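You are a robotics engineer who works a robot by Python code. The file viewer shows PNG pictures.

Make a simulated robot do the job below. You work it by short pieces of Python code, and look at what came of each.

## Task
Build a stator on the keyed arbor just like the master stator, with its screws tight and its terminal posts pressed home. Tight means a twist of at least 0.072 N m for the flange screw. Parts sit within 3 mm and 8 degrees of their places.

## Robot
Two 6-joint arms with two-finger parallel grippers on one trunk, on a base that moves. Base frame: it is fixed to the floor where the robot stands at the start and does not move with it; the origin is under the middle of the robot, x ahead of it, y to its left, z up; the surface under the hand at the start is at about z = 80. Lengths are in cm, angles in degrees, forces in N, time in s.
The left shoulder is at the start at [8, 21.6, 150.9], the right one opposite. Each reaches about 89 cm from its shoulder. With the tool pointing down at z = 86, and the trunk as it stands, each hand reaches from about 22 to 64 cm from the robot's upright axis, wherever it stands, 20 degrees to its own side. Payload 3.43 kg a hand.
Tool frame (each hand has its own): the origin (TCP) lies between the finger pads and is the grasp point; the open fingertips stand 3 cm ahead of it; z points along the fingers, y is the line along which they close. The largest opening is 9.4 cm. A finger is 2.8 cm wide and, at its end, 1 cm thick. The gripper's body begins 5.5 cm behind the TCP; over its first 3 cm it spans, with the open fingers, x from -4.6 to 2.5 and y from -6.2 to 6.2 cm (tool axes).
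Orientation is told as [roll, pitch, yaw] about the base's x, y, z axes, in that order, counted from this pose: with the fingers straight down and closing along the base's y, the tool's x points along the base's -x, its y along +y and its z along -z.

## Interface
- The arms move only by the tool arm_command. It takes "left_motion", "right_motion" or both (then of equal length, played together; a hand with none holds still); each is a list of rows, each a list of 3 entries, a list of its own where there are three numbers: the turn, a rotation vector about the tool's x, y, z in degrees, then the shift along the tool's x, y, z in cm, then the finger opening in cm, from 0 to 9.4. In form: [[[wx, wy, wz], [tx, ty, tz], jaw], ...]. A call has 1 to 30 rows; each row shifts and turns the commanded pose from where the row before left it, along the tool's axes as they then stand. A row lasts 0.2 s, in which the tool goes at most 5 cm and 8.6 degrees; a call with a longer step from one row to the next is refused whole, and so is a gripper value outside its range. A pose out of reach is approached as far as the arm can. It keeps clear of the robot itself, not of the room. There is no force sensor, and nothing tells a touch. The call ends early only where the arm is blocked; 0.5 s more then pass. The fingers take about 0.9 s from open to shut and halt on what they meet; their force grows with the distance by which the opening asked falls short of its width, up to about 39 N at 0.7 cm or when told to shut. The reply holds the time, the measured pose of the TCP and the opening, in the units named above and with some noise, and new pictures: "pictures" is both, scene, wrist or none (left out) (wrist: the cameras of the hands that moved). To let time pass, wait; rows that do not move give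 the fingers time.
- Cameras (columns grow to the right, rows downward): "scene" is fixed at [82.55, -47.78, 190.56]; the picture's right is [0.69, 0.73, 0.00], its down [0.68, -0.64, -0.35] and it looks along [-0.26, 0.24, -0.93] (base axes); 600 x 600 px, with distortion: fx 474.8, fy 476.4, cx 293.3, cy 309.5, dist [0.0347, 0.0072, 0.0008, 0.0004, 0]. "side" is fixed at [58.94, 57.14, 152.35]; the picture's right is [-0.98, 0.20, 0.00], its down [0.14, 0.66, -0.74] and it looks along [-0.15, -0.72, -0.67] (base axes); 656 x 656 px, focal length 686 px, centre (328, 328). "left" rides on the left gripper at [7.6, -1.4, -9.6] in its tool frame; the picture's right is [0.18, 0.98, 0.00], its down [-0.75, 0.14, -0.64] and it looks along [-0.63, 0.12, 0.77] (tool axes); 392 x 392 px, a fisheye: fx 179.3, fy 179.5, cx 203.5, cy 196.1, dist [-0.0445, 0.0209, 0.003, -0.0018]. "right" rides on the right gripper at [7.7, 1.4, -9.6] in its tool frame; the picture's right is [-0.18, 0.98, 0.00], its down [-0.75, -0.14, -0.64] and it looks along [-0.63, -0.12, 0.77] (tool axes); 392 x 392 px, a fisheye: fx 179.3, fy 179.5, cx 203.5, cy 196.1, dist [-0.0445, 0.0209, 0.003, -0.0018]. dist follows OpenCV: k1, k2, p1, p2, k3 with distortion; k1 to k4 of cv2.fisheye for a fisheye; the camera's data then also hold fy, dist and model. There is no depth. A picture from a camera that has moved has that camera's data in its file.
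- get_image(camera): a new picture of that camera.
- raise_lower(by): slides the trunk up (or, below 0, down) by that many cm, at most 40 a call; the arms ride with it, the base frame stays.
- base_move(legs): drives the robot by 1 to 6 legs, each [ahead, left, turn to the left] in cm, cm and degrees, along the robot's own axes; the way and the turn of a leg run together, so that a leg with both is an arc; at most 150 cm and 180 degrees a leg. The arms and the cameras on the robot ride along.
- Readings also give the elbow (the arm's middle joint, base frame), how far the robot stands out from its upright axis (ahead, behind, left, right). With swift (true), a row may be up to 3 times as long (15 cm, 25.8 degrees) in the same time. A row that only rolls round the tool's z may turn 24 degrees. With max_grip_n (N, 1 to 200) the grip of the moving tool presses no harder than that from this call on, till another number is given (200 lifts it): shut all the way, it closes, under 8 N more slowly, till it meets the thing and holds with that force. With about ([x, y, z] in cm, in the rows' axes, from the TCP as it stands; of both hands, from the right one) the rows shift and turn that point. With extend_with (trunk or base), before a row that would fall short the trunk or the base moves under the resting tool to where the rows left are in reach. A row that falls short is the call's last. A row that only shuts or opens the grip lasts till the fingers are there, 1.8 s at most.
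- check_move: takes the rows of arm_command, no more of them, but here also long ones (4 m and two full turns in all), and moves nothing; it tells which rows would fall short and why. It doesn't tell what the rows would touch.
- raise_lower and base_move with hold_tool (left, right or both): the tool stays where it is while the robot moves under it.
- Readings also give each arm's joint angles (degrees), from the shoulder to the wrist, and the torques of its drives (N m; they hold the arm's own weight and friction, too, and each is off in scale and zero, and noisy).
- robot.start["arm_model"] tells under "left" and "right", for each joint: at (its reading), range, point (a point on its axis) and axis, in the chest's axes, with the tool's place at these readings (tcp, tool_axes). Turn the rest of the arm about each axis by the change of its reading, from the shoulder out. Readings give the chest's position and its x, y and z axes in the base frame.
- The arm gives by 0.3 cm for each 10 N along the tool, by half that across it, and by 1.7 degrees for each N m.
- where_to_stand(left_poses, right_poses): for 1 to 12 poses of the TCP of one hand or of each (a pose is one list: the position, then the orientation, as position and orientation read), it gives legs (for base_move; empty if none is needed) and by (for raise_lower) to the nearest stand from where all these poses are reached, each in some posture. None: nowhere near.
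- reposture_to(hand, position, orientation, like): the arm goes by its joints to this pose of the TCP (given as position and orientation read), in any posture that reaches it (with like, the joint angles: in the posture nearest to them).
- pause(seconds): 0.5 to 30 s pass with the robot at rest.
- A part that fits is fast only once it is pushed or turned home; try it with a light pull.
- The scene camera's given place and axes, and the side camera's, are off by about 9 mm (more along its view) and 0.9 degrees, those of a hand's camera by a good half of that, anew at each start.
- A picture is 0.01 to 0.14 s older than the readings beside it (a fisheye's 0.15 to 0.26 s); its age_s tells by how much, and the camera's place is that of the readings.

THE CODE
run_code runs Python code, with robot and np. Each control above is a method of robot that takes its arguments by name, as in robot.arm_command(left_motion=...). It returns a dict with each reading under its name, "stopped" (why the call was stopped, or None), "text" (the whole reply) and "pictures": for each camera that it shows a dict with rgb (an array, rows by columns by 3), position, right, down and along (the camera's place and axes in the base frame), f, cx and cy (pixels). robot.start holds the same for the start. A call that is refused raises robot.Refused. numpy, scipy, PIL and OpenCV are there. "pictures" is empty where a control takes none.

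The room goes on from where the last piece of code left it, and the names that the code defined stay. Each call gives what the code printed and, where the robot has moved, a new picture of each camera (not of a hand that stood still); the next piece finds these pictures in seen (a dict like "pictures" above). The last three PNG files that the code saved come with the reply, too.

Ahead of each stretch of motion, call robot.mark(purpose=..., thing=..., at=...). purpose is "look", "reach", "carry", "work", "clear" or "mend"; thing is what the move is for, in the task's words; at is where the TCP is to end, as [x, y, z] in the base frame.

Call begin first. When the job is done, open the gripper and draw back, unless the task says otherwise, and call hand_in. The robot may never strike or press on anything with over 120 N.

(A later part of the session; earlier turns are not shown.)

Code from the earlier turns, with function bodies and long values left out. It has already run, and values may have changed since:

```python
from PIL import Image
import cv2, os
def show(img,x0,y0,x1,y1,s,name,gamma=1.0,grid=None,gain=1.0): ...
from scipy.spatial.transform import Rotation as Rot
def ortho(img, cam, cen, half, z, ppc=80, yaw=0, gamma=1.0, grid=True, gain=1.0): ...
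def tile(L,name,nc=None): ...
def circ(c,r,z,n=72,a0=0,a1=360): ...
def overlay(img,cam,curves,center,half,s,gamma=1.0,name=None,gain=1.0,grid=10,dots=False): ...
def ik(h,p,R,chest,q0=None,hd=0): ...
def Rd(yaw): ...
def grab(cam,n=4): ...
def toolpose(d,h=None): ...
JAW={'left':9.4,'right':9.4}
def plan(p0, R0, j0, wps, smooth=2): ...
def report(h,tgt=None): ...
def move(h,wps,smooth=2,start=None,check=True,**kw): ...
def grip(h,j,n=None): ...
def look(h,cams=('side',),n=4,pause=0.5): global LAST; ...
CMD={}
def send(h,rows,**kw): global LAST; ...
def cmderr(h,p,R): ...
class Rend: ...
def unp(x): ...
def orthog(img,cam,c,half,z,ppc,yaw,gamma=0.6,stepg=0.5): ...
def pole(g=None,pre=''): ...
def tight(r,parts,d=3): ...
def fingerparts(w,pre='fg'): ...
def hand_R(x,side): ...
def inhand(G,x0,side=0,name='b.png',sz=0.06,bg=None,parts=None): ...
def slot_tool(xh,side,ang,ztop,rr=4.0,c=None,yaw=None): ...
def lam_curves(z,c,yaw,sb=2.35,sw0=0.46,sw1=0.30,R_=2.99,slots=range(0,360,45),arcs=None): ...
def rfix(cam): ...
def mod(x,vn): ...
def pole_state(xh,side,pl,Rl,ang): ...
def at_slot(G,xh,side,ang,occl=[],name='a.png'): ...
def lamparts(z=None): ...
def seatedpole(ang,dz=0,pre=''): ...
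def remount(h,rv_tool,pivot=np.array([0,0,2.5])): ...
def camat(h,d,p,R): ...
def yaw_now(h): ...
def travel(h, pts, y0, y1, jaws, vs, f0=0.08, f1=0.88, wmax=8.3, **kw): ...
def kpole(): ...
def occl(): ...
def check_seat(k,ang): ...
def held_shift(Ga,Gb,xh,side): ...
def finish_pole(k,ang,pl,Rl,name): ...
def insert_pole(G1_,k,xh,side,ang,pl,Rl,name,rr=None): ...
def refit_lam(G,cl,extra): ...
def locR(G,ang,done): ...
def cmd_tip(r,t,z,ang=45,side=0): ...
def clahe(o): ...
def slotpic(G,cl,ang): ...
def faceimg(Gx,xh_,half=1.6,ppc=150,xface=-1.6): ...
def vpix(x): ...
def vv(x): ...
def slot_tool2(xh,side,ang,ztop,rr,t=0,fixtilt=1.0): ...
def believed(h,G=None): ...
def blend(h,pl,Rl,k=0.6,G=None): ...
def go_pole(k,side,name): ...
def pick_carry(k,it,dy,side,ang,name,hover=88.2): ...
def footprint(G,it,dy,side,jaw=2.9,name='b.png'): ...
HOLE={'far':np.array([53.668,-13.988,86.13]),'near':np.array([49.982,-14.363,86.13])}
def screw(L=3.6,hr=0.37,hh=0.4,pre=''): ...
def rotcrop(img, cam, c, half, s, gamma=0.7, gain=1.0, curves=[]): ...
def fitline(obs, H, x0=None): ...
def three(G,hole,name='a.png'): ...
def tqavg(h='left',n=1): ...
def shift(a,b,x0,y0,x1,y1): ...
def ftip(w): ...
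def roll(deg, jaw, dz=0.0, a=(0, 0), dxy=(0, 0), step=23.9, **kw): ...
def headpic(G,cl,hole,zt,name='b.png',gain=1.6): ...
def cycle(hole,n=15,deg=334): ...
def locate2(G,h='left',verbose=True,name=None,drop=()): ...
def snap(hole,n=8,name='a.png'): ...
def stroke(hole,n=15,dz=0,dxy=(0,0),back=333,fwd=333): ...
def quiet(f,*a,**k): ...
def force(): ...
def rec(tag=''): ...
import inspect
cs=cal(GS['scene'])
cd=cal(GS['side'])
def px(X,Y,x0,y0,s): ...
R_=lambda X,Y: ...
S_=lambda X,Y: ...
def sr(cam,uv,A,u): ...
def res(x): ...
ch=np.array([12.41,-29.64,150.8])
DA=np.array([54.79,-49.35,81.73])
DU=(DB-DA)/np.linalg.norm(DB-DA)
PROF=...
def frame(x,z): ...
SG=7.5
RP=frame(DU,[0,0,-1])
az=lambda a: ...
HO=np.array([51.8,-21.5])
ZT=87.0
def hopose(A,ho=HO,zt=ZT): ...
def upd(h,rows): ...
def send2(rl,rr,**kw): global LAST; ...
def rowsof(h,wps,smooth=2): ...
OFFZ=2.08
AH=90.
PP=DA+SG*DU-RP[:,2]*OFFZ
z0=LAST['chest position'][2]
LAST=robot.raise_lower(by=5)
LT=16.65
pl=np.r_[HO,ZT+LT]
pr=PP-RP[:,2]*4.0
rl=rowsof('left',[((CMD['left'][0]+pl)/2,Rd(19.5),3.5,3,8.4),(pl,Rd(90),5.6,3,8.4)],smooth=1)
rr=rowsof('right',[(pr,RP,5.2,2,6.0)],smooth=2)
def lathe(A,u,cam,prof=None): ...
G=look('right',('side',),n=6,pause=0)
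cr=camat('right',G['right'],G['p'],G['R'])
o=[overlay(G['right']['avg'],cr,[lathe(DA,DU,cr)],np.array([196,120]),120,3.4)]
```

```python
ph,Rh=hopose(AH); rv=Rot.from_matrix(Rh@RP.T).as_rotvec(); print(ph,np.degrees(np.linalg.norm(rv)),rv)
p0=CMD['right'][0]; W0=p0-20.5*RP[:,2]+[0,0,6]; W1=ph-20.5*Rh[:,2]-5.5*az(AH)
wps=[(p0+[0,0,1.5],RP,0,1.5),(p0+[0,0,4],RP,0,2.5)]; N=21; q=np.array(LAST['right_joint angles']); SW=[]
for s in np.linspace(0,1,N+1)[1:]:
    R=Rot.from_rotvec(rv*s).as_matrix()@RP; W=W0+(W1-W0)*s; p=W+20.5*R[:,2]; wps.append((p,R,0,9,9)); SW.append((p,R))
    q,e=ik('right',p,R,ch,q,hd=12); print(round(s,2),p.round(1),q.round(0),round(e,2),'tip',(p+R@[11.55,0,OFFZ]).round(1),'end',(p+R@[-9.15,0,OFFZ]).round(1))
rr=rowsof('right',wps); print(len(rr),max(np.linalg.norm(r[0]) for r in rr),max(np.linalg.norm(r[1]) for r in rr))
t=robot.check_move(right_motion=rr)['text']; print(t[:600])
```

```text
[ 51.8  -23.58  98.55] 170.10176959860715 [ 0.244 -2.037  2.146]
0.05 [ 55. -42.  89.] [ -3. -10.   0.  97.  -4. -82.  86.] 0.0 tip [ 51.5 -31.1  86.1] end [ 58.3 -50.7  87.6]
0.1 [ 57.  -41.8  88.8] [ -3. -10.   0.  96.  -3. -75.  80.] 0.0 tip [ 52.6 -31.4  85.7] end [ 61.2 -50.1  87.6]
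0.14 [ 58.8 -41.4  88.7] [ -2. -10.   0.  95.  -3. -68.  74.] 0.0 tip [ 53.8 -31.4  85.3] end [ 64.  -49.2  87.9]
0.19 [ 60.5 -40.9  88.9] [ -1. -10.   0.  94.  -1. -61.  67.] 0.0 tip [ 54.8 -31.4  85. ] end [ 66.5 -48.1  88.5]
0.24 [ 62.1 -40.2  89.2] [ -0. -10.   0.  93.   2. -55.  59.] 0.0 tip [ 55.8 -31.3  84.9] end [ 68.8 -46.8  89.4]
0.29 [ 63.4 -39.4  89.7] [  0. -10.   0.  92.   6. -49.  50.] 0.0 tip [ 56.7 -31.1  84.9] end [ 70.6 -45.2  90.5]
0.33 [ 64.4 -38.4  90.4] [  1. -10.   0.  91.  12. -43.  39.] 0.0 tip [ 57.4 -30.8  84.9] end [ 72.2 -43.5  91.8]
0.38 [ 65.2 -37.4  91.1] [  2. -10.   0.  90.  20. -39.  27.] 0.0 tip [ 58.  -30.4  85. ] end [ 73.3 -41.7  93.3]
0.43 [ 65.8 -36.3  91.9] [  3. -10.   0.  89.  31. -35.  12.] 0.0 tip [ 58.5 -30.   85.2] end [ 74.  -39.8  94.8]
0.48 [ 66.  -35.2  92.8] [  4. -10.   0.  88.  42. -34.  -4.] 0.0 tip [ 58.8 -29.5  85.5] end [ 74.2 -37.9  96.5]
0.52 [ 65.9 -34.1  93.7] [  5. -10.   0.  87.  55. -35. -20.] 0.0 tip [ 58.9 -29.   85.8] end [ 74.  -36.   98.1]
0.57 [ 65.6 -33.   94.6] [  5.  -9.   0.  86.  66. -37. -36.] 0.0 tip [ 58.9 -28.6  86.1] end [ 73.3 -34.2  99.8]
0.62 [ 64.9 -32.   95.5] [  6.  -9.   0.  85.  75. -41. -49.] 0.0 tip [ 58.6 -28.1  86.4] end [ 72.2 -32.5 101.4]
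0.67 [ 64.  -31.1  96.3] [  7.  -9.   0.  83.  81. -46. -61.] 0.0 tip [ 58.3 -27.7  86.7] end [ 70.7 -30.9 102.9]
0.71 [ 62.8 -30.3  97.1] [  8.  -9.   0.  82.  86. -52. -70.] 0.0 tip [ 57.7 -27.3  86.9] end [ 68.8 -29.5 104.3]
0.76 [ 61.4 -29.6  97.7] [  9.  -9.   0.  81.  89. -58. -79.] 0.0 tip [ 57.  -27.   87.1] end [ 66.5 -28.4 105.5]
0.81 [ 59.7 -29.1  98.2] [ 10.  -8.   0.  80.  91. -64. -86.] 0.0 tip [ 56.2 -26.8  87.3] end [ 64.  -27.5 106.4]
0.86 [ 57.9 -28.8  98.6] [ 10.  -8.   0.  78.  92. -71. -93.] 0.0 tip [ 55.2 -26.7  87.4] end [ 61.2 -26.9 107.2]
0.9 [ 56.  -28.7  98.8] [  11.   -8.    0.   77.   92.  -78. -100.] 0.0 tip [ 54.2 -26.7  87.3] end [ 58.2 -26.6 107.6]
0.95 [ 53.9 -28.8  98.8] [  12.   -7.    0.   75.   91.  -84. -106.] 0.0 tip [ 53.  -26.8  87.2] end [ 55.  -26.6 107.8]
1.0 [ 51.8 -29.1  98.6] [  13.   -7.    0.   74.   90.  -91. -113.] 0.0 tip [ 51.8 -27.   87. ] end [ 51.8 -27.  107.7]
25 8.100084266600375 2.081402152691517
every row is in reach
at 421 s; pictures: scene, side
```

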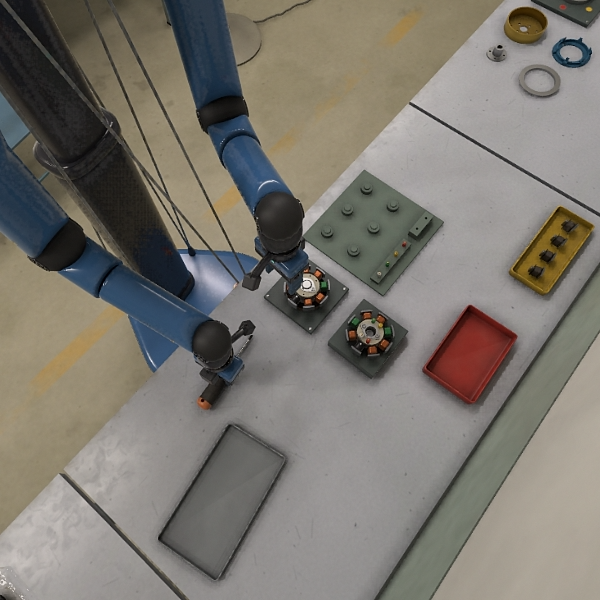

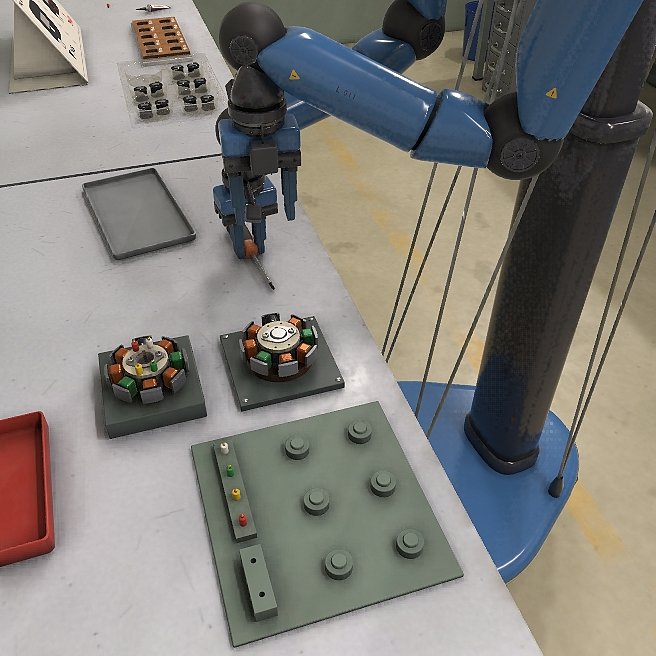

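```python
import warnings; warnings.filterwarnings('ignore')
robot.mark(purpose='carry',thing='screwdriver',at=ph.tolist())
send('right',rr); p,R=report('right',CMD['right'][0]); cmderr('right',p,R)
G=look('right',('side','scene','left'),n=6)
pL,RL=toolpose(G['left']); cr=camat('right',G['right'],G['p'],G['R']); cl=camat('left',G['left'],pL,RL)
u=G['R'][:,0]; A=G['p']+G['R']@[-SG,0,OFFZ]; print(A,u,pL)
o=[overlay(G['right']['avg'],cr,[lathe(A,u,cr)],np.array([196,120]),120,3.4),overlay(G['left']['avg'],cl,[lathe(A,u,cl)],np.array([196,120]),120,3.4)]
for c,cam in(('side',cd),('scene',cs)): o.append(overlay(G[c]['avg'],cam,[lathe(A,u,cam)],A+8*u,80 if c=='side' else 51,5.1 if c=='side' else 8))
tile(o,'a.png',2)
```

```text
t 426.7 right pose [ 51.729 -29.12   98.419] [ 17.88 -89.64  72.3 ] read [51.73, -29.02, 98.43] [15.5, -89.7, 74.6] w 2.65 err [-0.071 -0.04  -0.131]
   q [13.1, -7.1, 0.0, 74.0, 89.3, -91.0, -113.0] tq [-0.42, 7.49, 0.05, 5.93, 0.82, -0.52, 0.31] chest [12.4, -29.82, 150.79]
   actual-cmd [-0.071 -0.04  -0.131] [-0.35  0.11  0.18]
look t 427.2 right [ 51.77  -29.128  98.375] [ 23.46 -89.6   66.69] w 2.65 tq [-0.12, 7.0, -0.03, 6.28, 0.9, -0.49, 0.29]
[ 51.785 -27.    105.861] [-0.003 -0.006 -1.   ] [ 51.867 -21.572 103.55 ]
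at 427 s; pictures: scene, right, side, a.png
```

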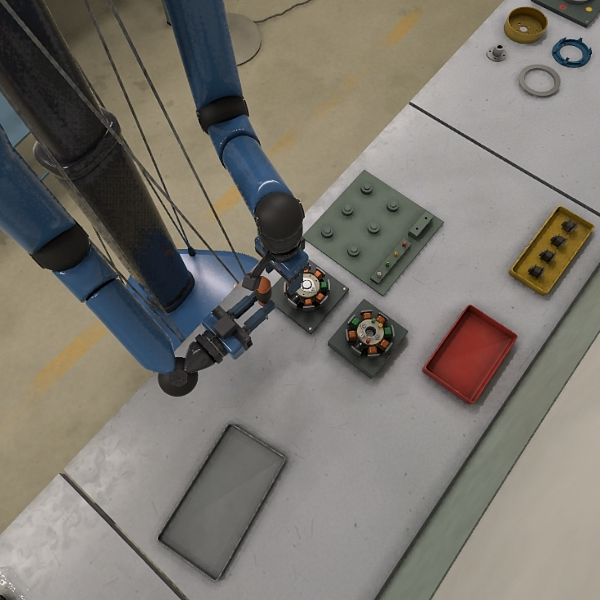

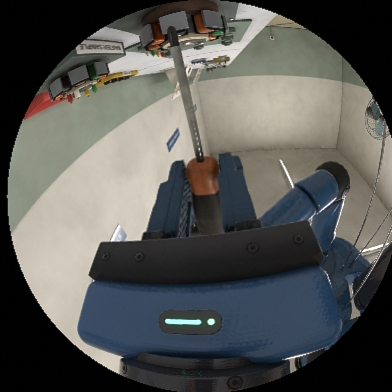

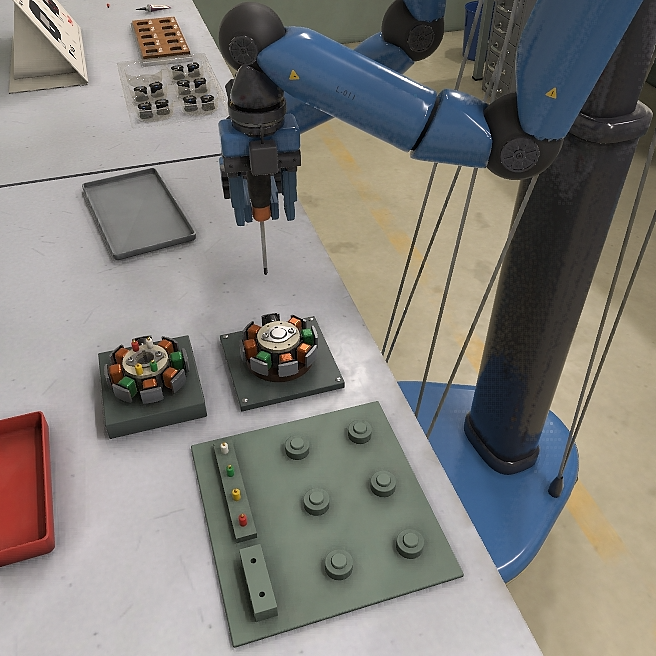

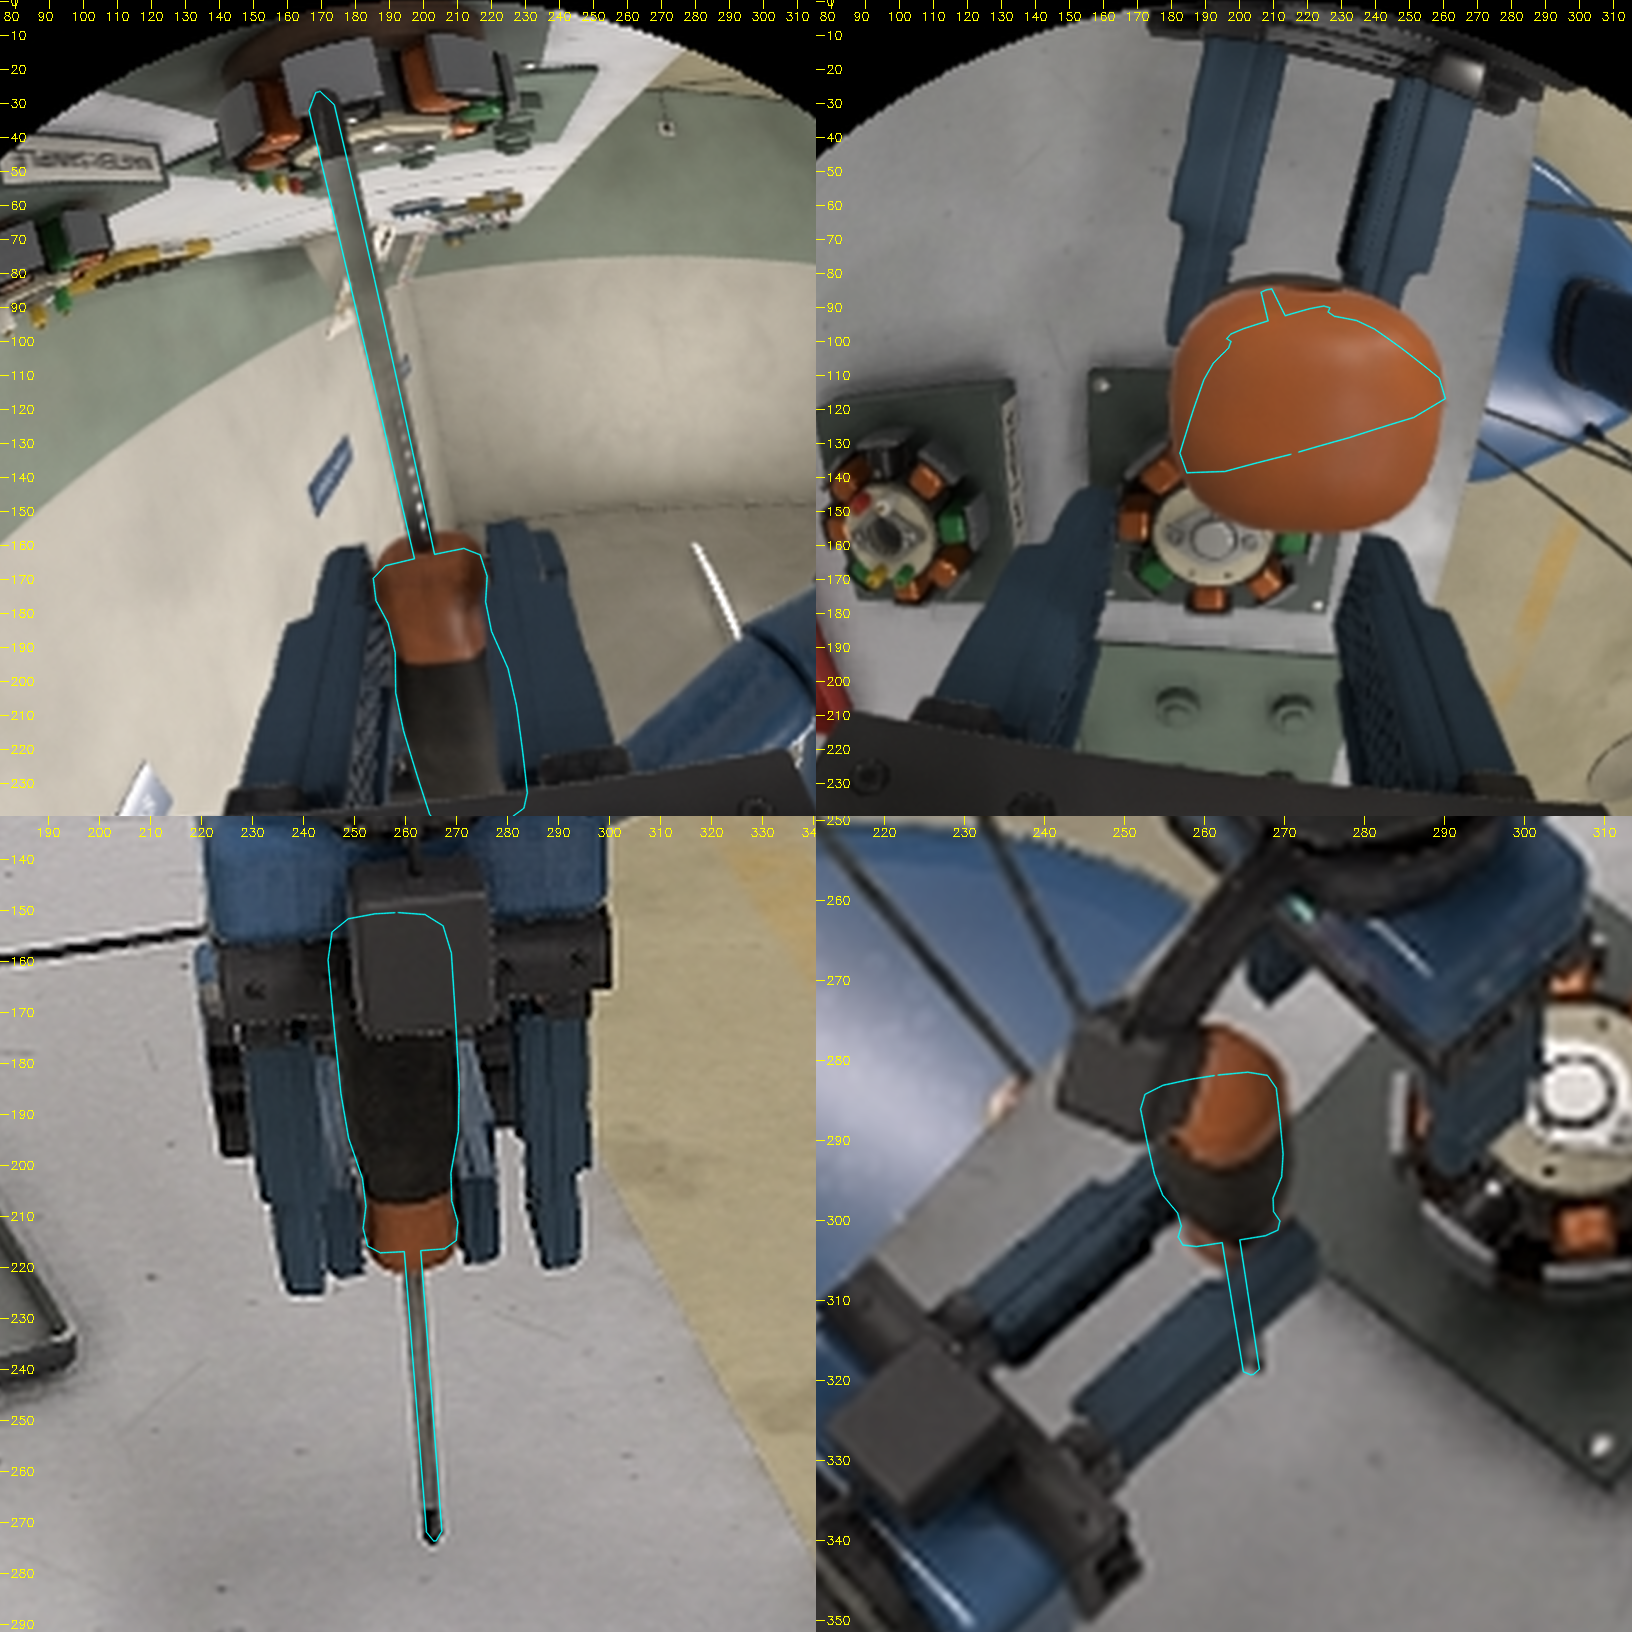

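```python
GH1=G
img=G['left']['avg']; o=ortho(img,cl,A[:2],2.5,106.5,ppc=160,gain=1.5,gamma=0.8)
c=lambda p:(int((2.5-(p[1]-A[1]))*160),int((2.5-(p[0]-A[0]))*160))
cv2.circle(o,(400,400),int(1.62*160),(0,255,0),1)
Image.fromarray(o).save('a.png'); print(cl.pos)
show(G['right']['avg'],170,140,240,235,10,'b.png',gain=1.8,gamma=0.8,grid=10)
```

```text
[ 52.864 -28.784 113.239]
at 427 s; pictures: a.png, b.png
```

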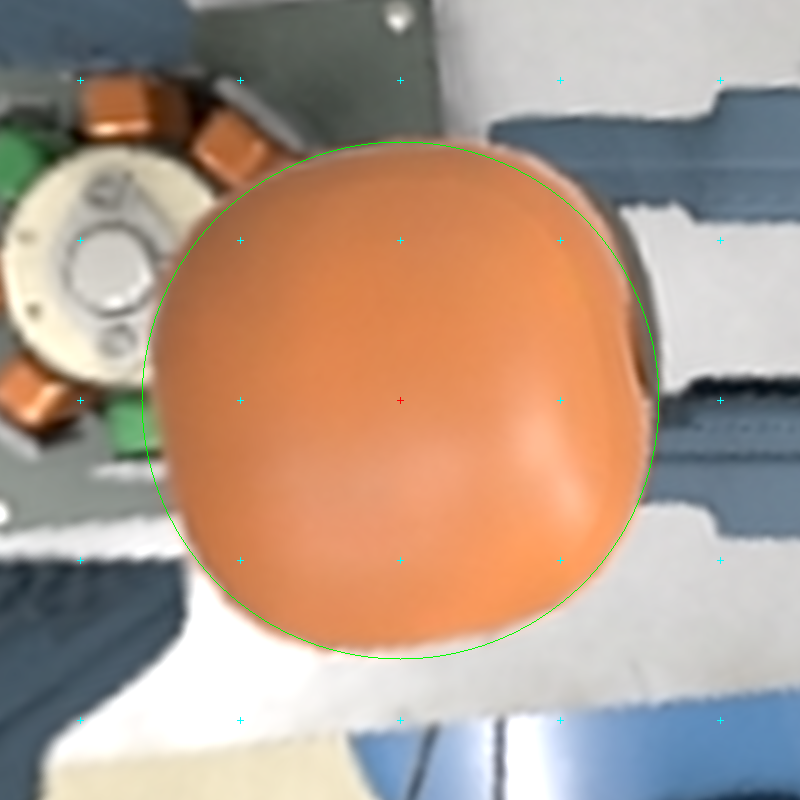

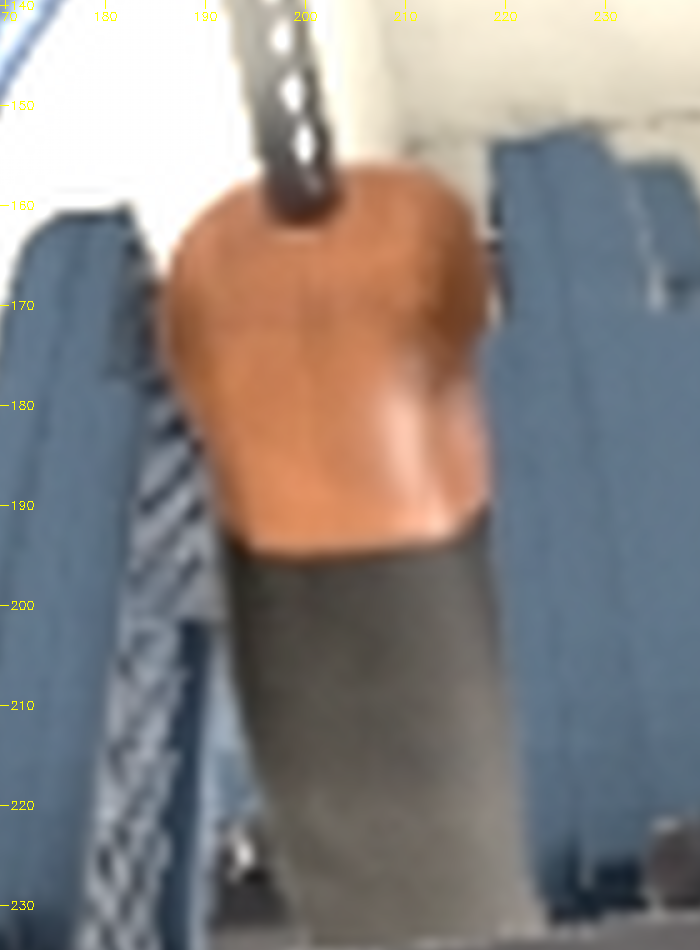

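```python
p0,R0=CMD['right']; R1=Rot.from_rotvec(np.radians([0.3,-0.08,0])).as_matrix()@R0
move('right',[(p0+[0.04,5.44,0.02],R1,0,1.6)],smooth=2,start=CMD['right'])
G=look('right',('side','scene','left'),n=6,pause=0)
pL,RL=toolpose(G['left']); cr=camat('right',G['right'],G['p'],G['R']); cl=camat('left',G['left'],pL,RL)
u=G['R'][:,0]; A=G['p']+G['R']@[-SG,0,OFFZ]; print(A,u,pL,'in left tool',RL.T@(A-pL),RL.T@u)
o=[overlay(G['right']['avg'],cr,[lathe(A,u,cr)],np.array([196,120]),120,3.4),overlay(G['left']['avg'],cl,[lathe(A,u,cl)],np.array([200,170]),80,5.1,gain=1.4)]
for c,cam in(('side',cd),('scene',cs)): o.append(overlay(G[c]['avg'],cam,[lathe(A,u,cam)],A+8*u,80 if c=='side' else 51,5.1 if c=='side' else 8))
tile(o,'a.png',2); GH2=G
```

```text
t 428.6 right pose [ 51.778 -23.629  98.414] [-73.44 -89.75 163.52] read [51.77, -23.64, 98.45] [-104.8, -89.9, -165.1] w 2.65 err [-0.062  0.011 -0.156]
   q [1.8, -6.2, 0.0, 72.9, 94.1, -80.7, -113.8] tq [0.09, 7.39, -0.17, 6.73, 0.75, -0.56, 0.31] chest [12.4, -29.81, 150.79]
look t 428.6 right [ 51.778 -23.629  98.414] [-73.44 -89.75 163.52] w 2.65 tq [0.09, 7.39, -0.17, 6.73, 0.75, -0.56, 0.31]
[ 51.744 -21.539 105.911] [ 0.004 -0.001 -1.   ] [ 51.858 -21.572 103.56 ] in left tool [-0.032  0.117 -2.352] [ 0.001 -0.006  1.   ]
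at 429 s; pictures: scene, right, side, a.png
```

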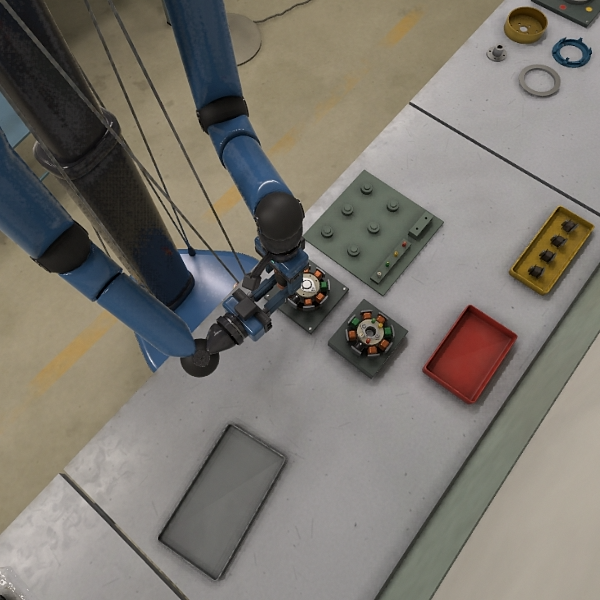

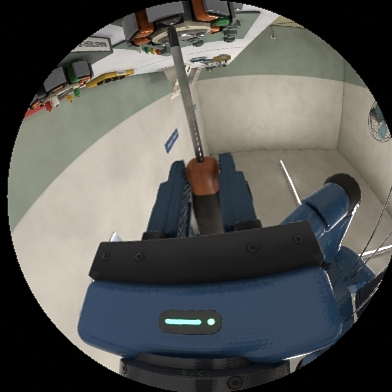

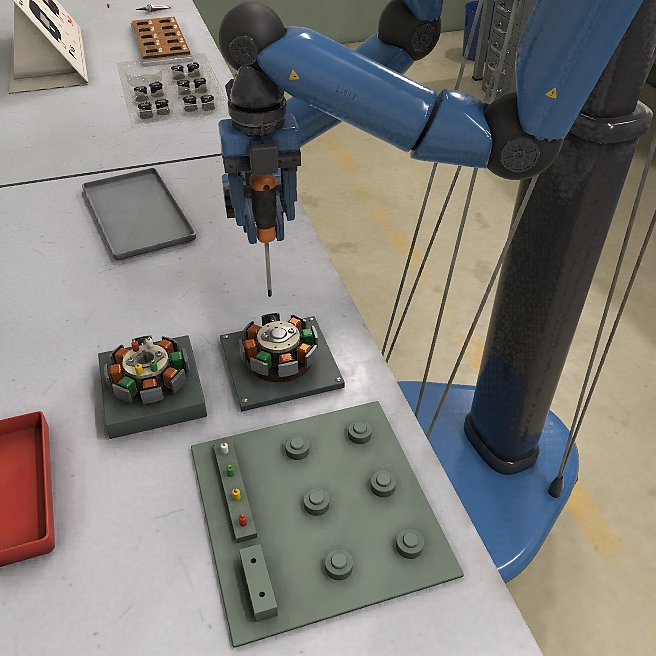

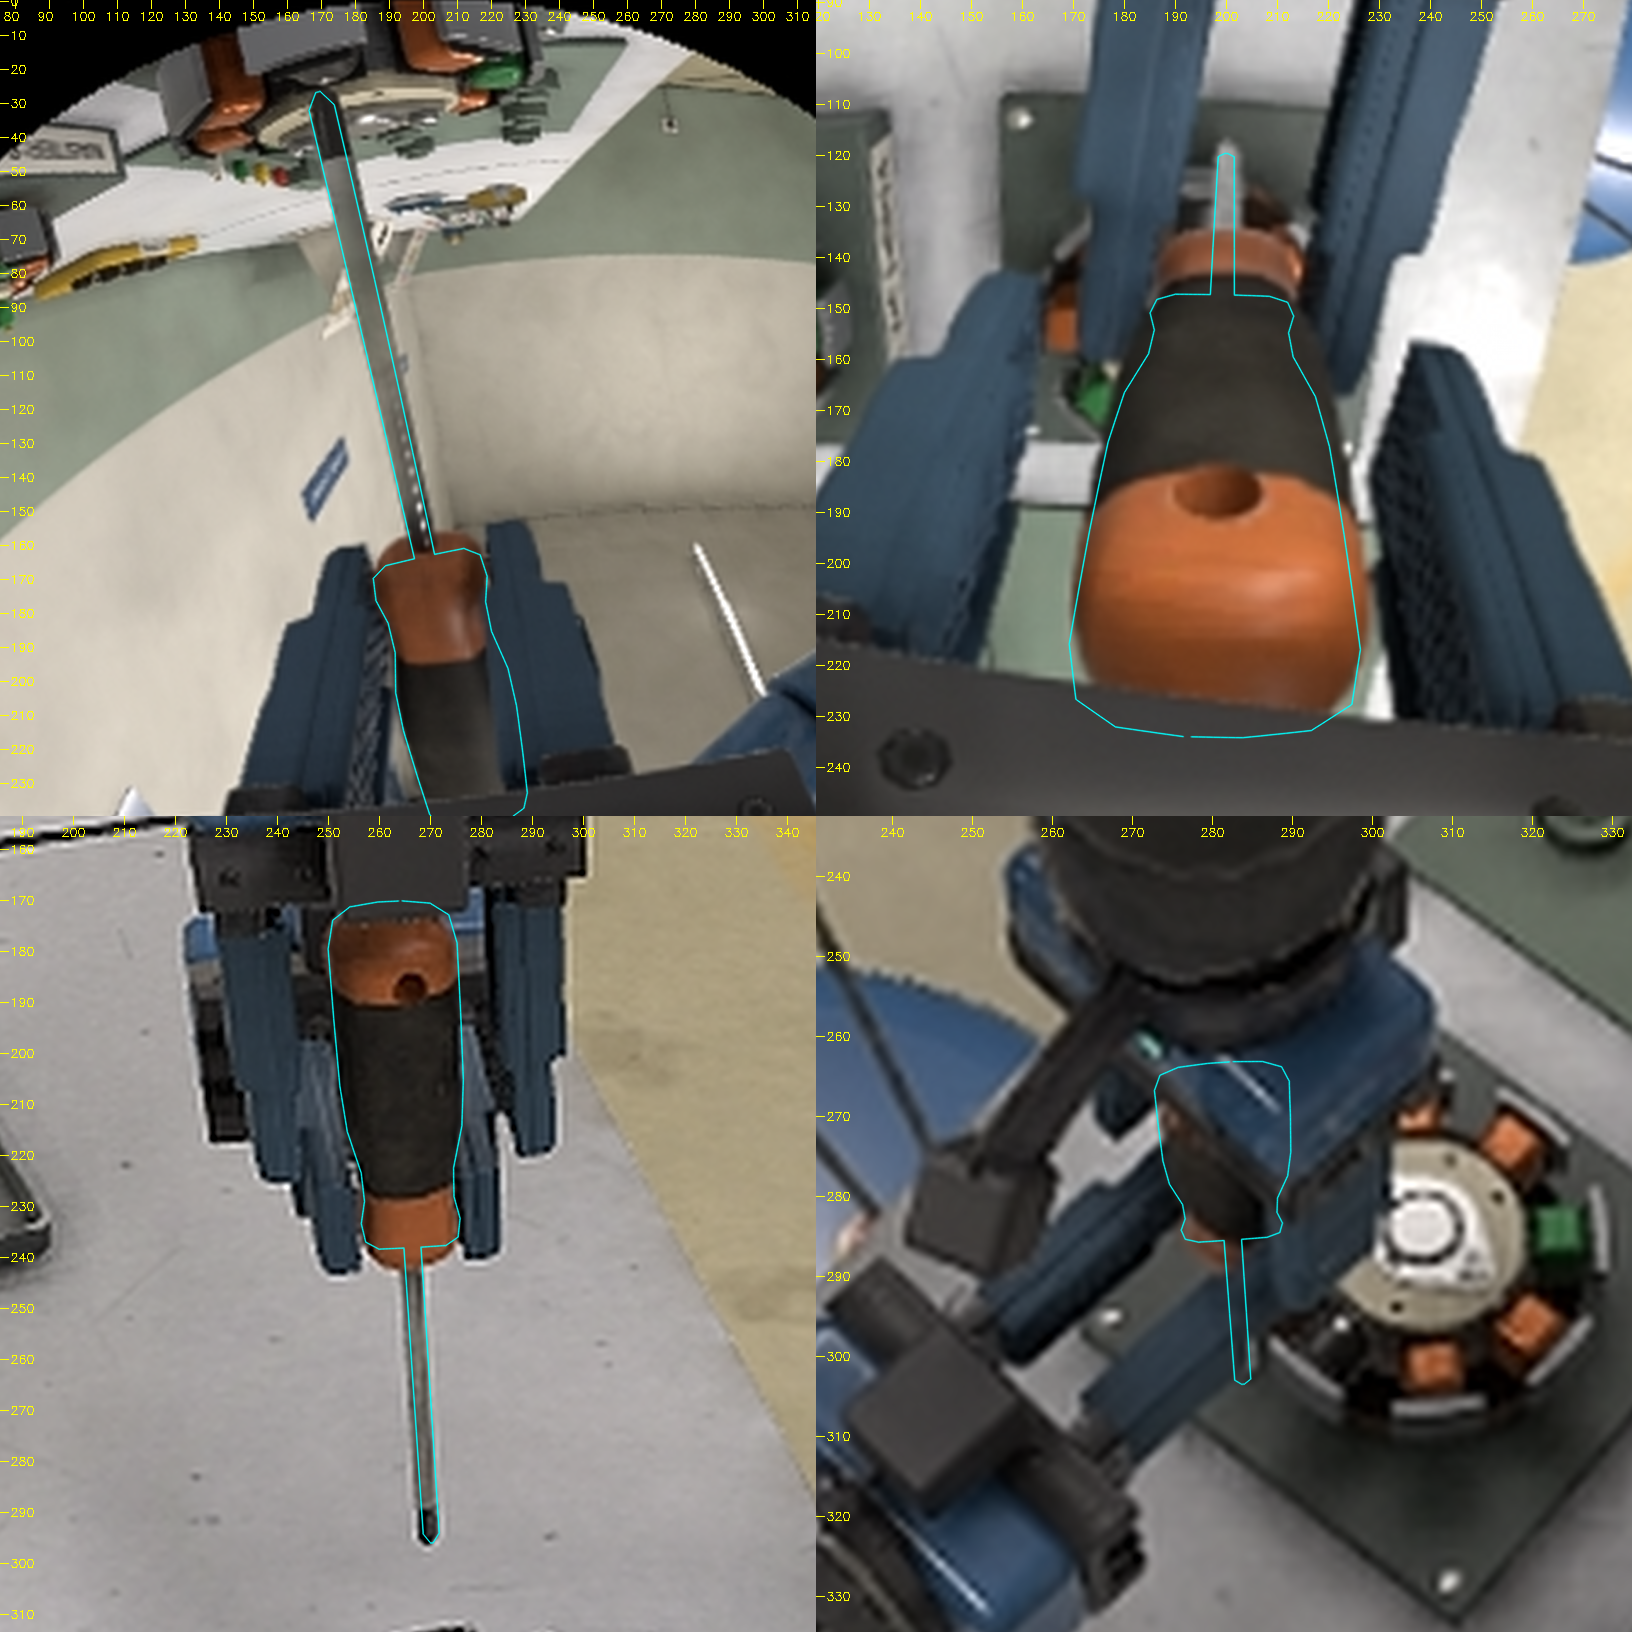

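```python
robot.mark(purpose='reach',thing='screwdriver',at=CMD['left'][0].tolist())
grip('left',0,16); HOL=CMD['left']; HOR=CMD['right']
G=look('left',('side',),n=4,pause=0); GH3=G
print('left width',LAST['left_width'],'right tq',LAST['right_joint torques'])
assert 2.7<LAST['left_width']<3.5
robot.mark(purpose='clear',thing='screwdriver',at=CMD['right'][0].tolist())
grip('right',5.2)
G=look('left',('side','scene','right'),n=6,pause=0.5); GH4=G
pR,RR=toolpose(G['right']); cr=camat('right',G['right'],pR,RR); cl=camat('left',G['left'],G['p'],G['R'])
u=G['R'][:,2]; A=G['p']-2.35*u
o=[overlay(G['right']['avg'],cr,[lathe(A,u,cr)],np.array([196,120]),120,3.4),overlay(G['left']['avg'],cl,[lathe(A,u,cl)],np.array([200,170]),80,5.1,gain=1.4)]
for c,cam in(('side',cd),('scene',cs)): o.append(overlay(G[c]['avg'],cam,[lathe(A,u,cam)],A+8*u,80 if c=='side' else 51,5.1 if c=='side' else 8))
tile(o,'a.png',2)
```

```text
t 430.4 left pose [ 51.862 -21.545 103.6  ] [ 0.16  0.03 89.97] read [51.83, -21.4, 103.56] [0.1, 0.0, 90.0] w 3.34 
   q [-34.0, 7.0, 0.0, 105.6, 0.0, -112.7, 112.0] tq [0.17, 9.59, 0.56, 7.43, -0.11, 0.26, 0.03] chest [12.41, -29.82, 150.79]
look t 430.4 left [ 51.862 -21.545 103.6  ] [ 0.16  0.03 89.97] w 3.34 tq [0.17, 9.59, 0.56, 7.43, -0.11, 0.26, 0.03]
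left width 3.34 right tq [-0.63, 7.41, -0.05, 6.64, 1.0, -0.71, 0.24]
t 431.2 right pose [ 51.773 -23.623  98.346] [-72.79 -89.86 162.87] read [51.72, -23.6, 98.41] [-104.5, -89.8, -165.5] w 5.17 
   q [1.7, -6.2, 0.0, 72.9, 94.1, -80.6, -113.9] tq [-0.11, 6.98, -0.09, 6.21, 0.63, -0.45, 0.25] chest [12.41, -29.81, 150.79]
look t 431.7 left [ 51.877 -21.555 103.579] [ 0.05  0.02 90.07] w 3.34 tq [0.14, 10.49, 0.9, 7.94, -0.07, 0.1, 0.04]
at 432 s; pictures: scene, right, left, side, a.png
```

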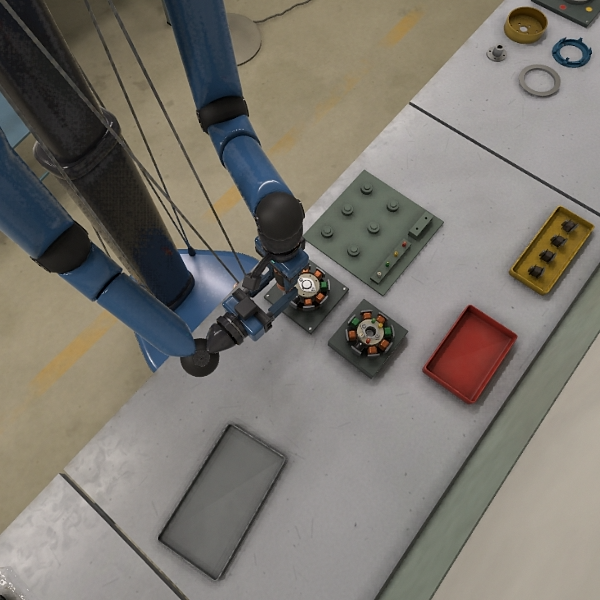

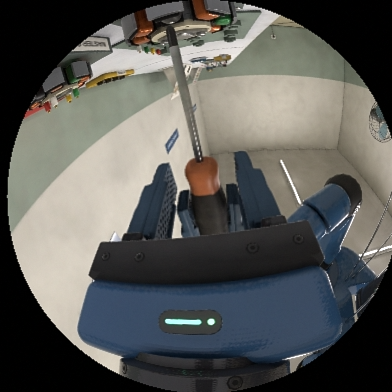

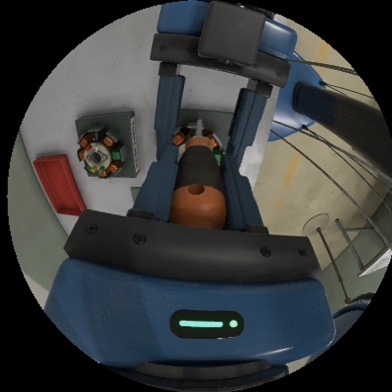

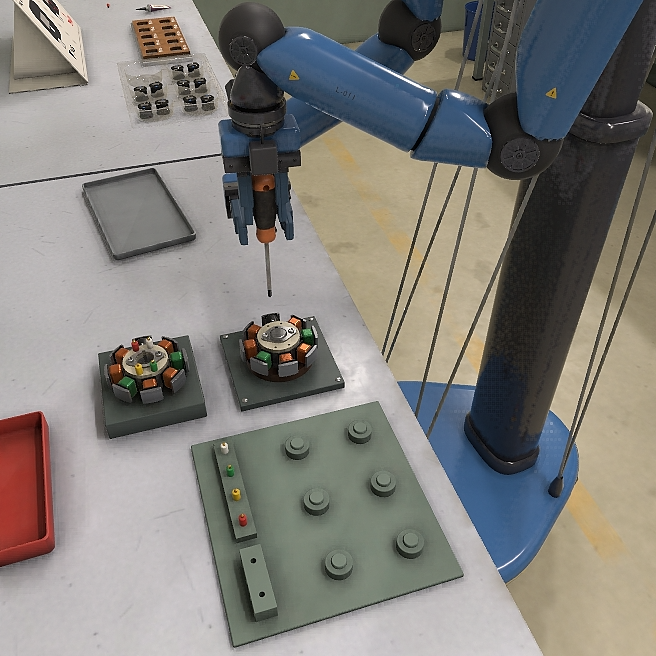

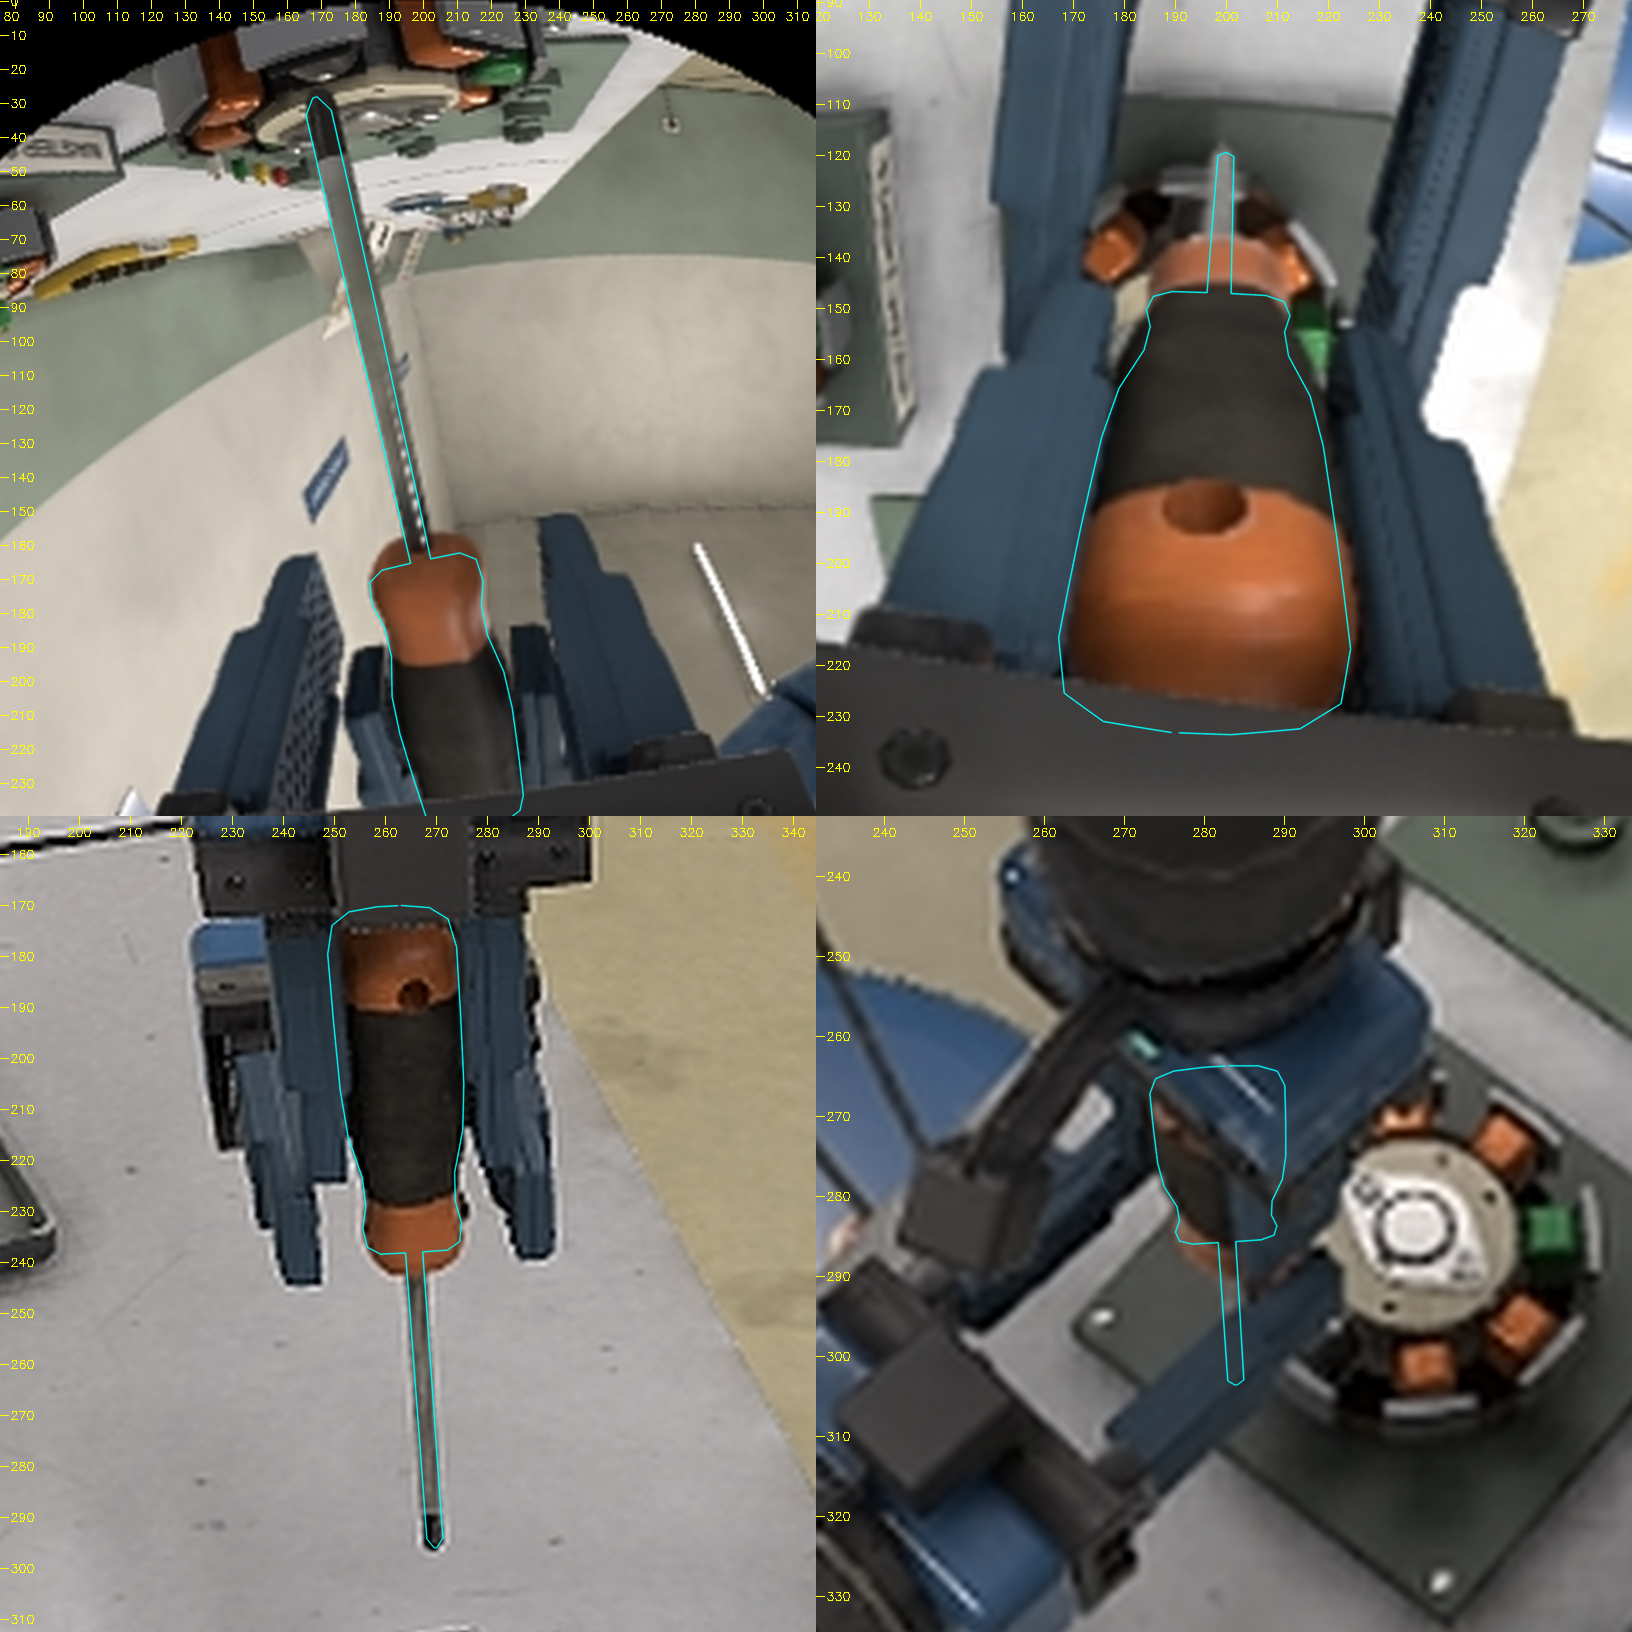

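```python
LT=16.75; HF=HOLE['far'][:2]; HN=HOLE['near'][:2]
p0,R0=CMD['left']; print(p0)
tgt=np.r_[HF,87.05+LT]
robot.mark(purpose='carry',thing='screwdriver to the flange screw',at=tgt.tolist())
move('left',[(p0+[0.1,1.5,0.5],Rd(90),0,1.0),(p0+[0.6,4,0.55],Rd(106),0,1.5),(np.r_[HF,p0[2]+0.5],Rd(140),0,1.5,8.5),(tgt,Rd(148),0,1.0,8.5)],smooth=2,start=CMD['left'])
G=look('left',('side','scene','right'),n=8,pause=0.5); GT1=G
cr=camat('right',G['right'],*toolpose(G['right'])); cl=camat('left',G['left'],G['p'],G['R'])
def drv(G,hole,cams=None,name='a.png',lt=None):
    u=G['R'][:,2]; A=G['p']+((lt or LT)-19.08)*u; H=np.r_[hole[:2],86.48]; cl=camat('left',G['left'],G['p'],G['R']); o=[]
    for c,cam,half in(('right',cr,20),('left',cl,16),('side',cd,16),('scene',cs,12)):
        if c not in G: continue
        cen=H+[0,0,0.4]
        o.append(overlay(G[c]['avg'],cam,[],cen,half,400/half/2,gain=1.1,grid=5))
        o.append(overlay(G[c]['avg'],cam,[lathe(A,u,cam),circ(H,0.39)],cen,half,400/half/2,gain=1.1,grid=5))
    tile(o[0::2]+o[1::2],name,len(o)//2)
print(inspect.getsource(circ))
drv(G,HF)
```

```text
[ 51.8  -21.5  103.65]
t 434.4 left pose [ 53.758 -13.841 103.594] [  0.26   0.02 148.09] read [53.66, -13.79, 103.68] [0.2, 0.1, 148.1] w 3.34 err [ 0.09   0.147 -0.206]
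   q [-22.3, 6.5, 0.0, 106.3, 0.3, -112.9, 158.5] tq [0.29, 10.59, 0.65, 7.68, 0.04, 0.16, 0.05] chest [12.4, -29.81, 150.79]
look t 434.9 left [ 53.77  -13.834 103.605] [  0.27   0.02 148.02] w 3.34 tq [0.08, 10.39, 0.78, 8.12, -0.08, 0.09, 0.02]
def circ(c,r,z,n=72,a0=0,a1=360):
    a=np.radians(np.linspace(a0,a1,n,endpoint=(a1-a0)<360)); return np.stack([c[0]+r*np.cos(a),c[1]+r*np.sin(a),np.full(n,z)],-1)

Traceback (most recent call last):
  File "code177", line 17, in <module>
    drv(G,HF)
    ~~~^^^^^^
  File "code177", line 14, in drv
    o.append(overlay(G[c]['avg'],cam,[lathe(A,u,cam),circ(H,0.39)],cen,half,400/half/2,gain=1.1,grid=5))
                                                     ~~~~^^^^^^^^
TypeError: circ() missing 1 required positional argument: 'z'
at 435 s; pictures: scene, left, side
```

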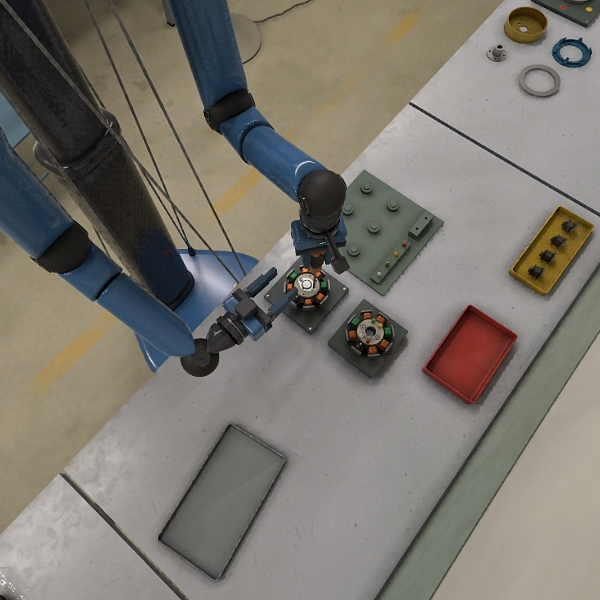

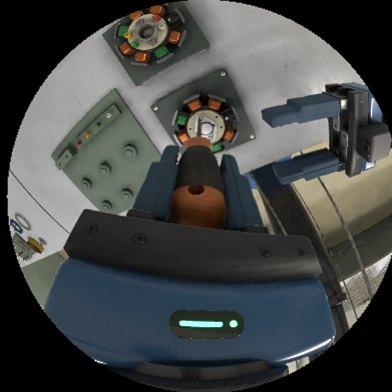

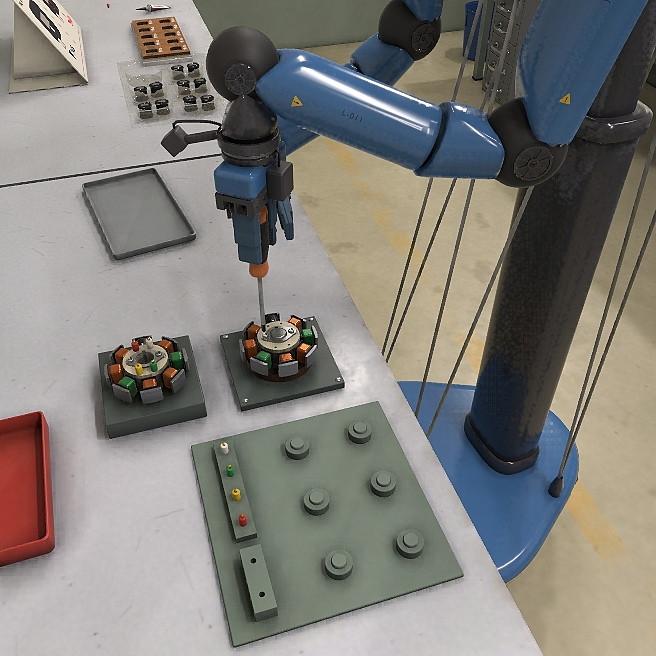

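```python
def drv(G,hole,name='a.png',lt=None,sz=420):
    u=G['R'][:,2]; A=G['p']+((lt or LT)-19.08)*u; H=np.r_[hole[:2],86.48]; cl=camat('left',G['left'],G['p'],G['R']); o=[]
    for c,cam,half in(('right',cr,15),('left',cl,14),('side',cd,14),('scene',cs,10)):
        if c not in G: continue
        cen=H+[0,0,0.4]
        o.append(overlay(G[c]['avg'],cam,[],cen,half,sz/half/2,gain=1.1,grid=5))
        o.append(overlay(G[c]['avg'],cam,[lathe(A,u,cam),circ(H,0.39,H[2])],cen,half,sz/half/2,gain=1.1,grid=5))
    tile(o[0::2]+o[1::2],name,len(o)//2)
drv(G,HF); print(G['p']+LT*G['R'][:,2])
```

```text
[ 53.733 -13.902  86.855]
at 435 s; pictures: a.png
```

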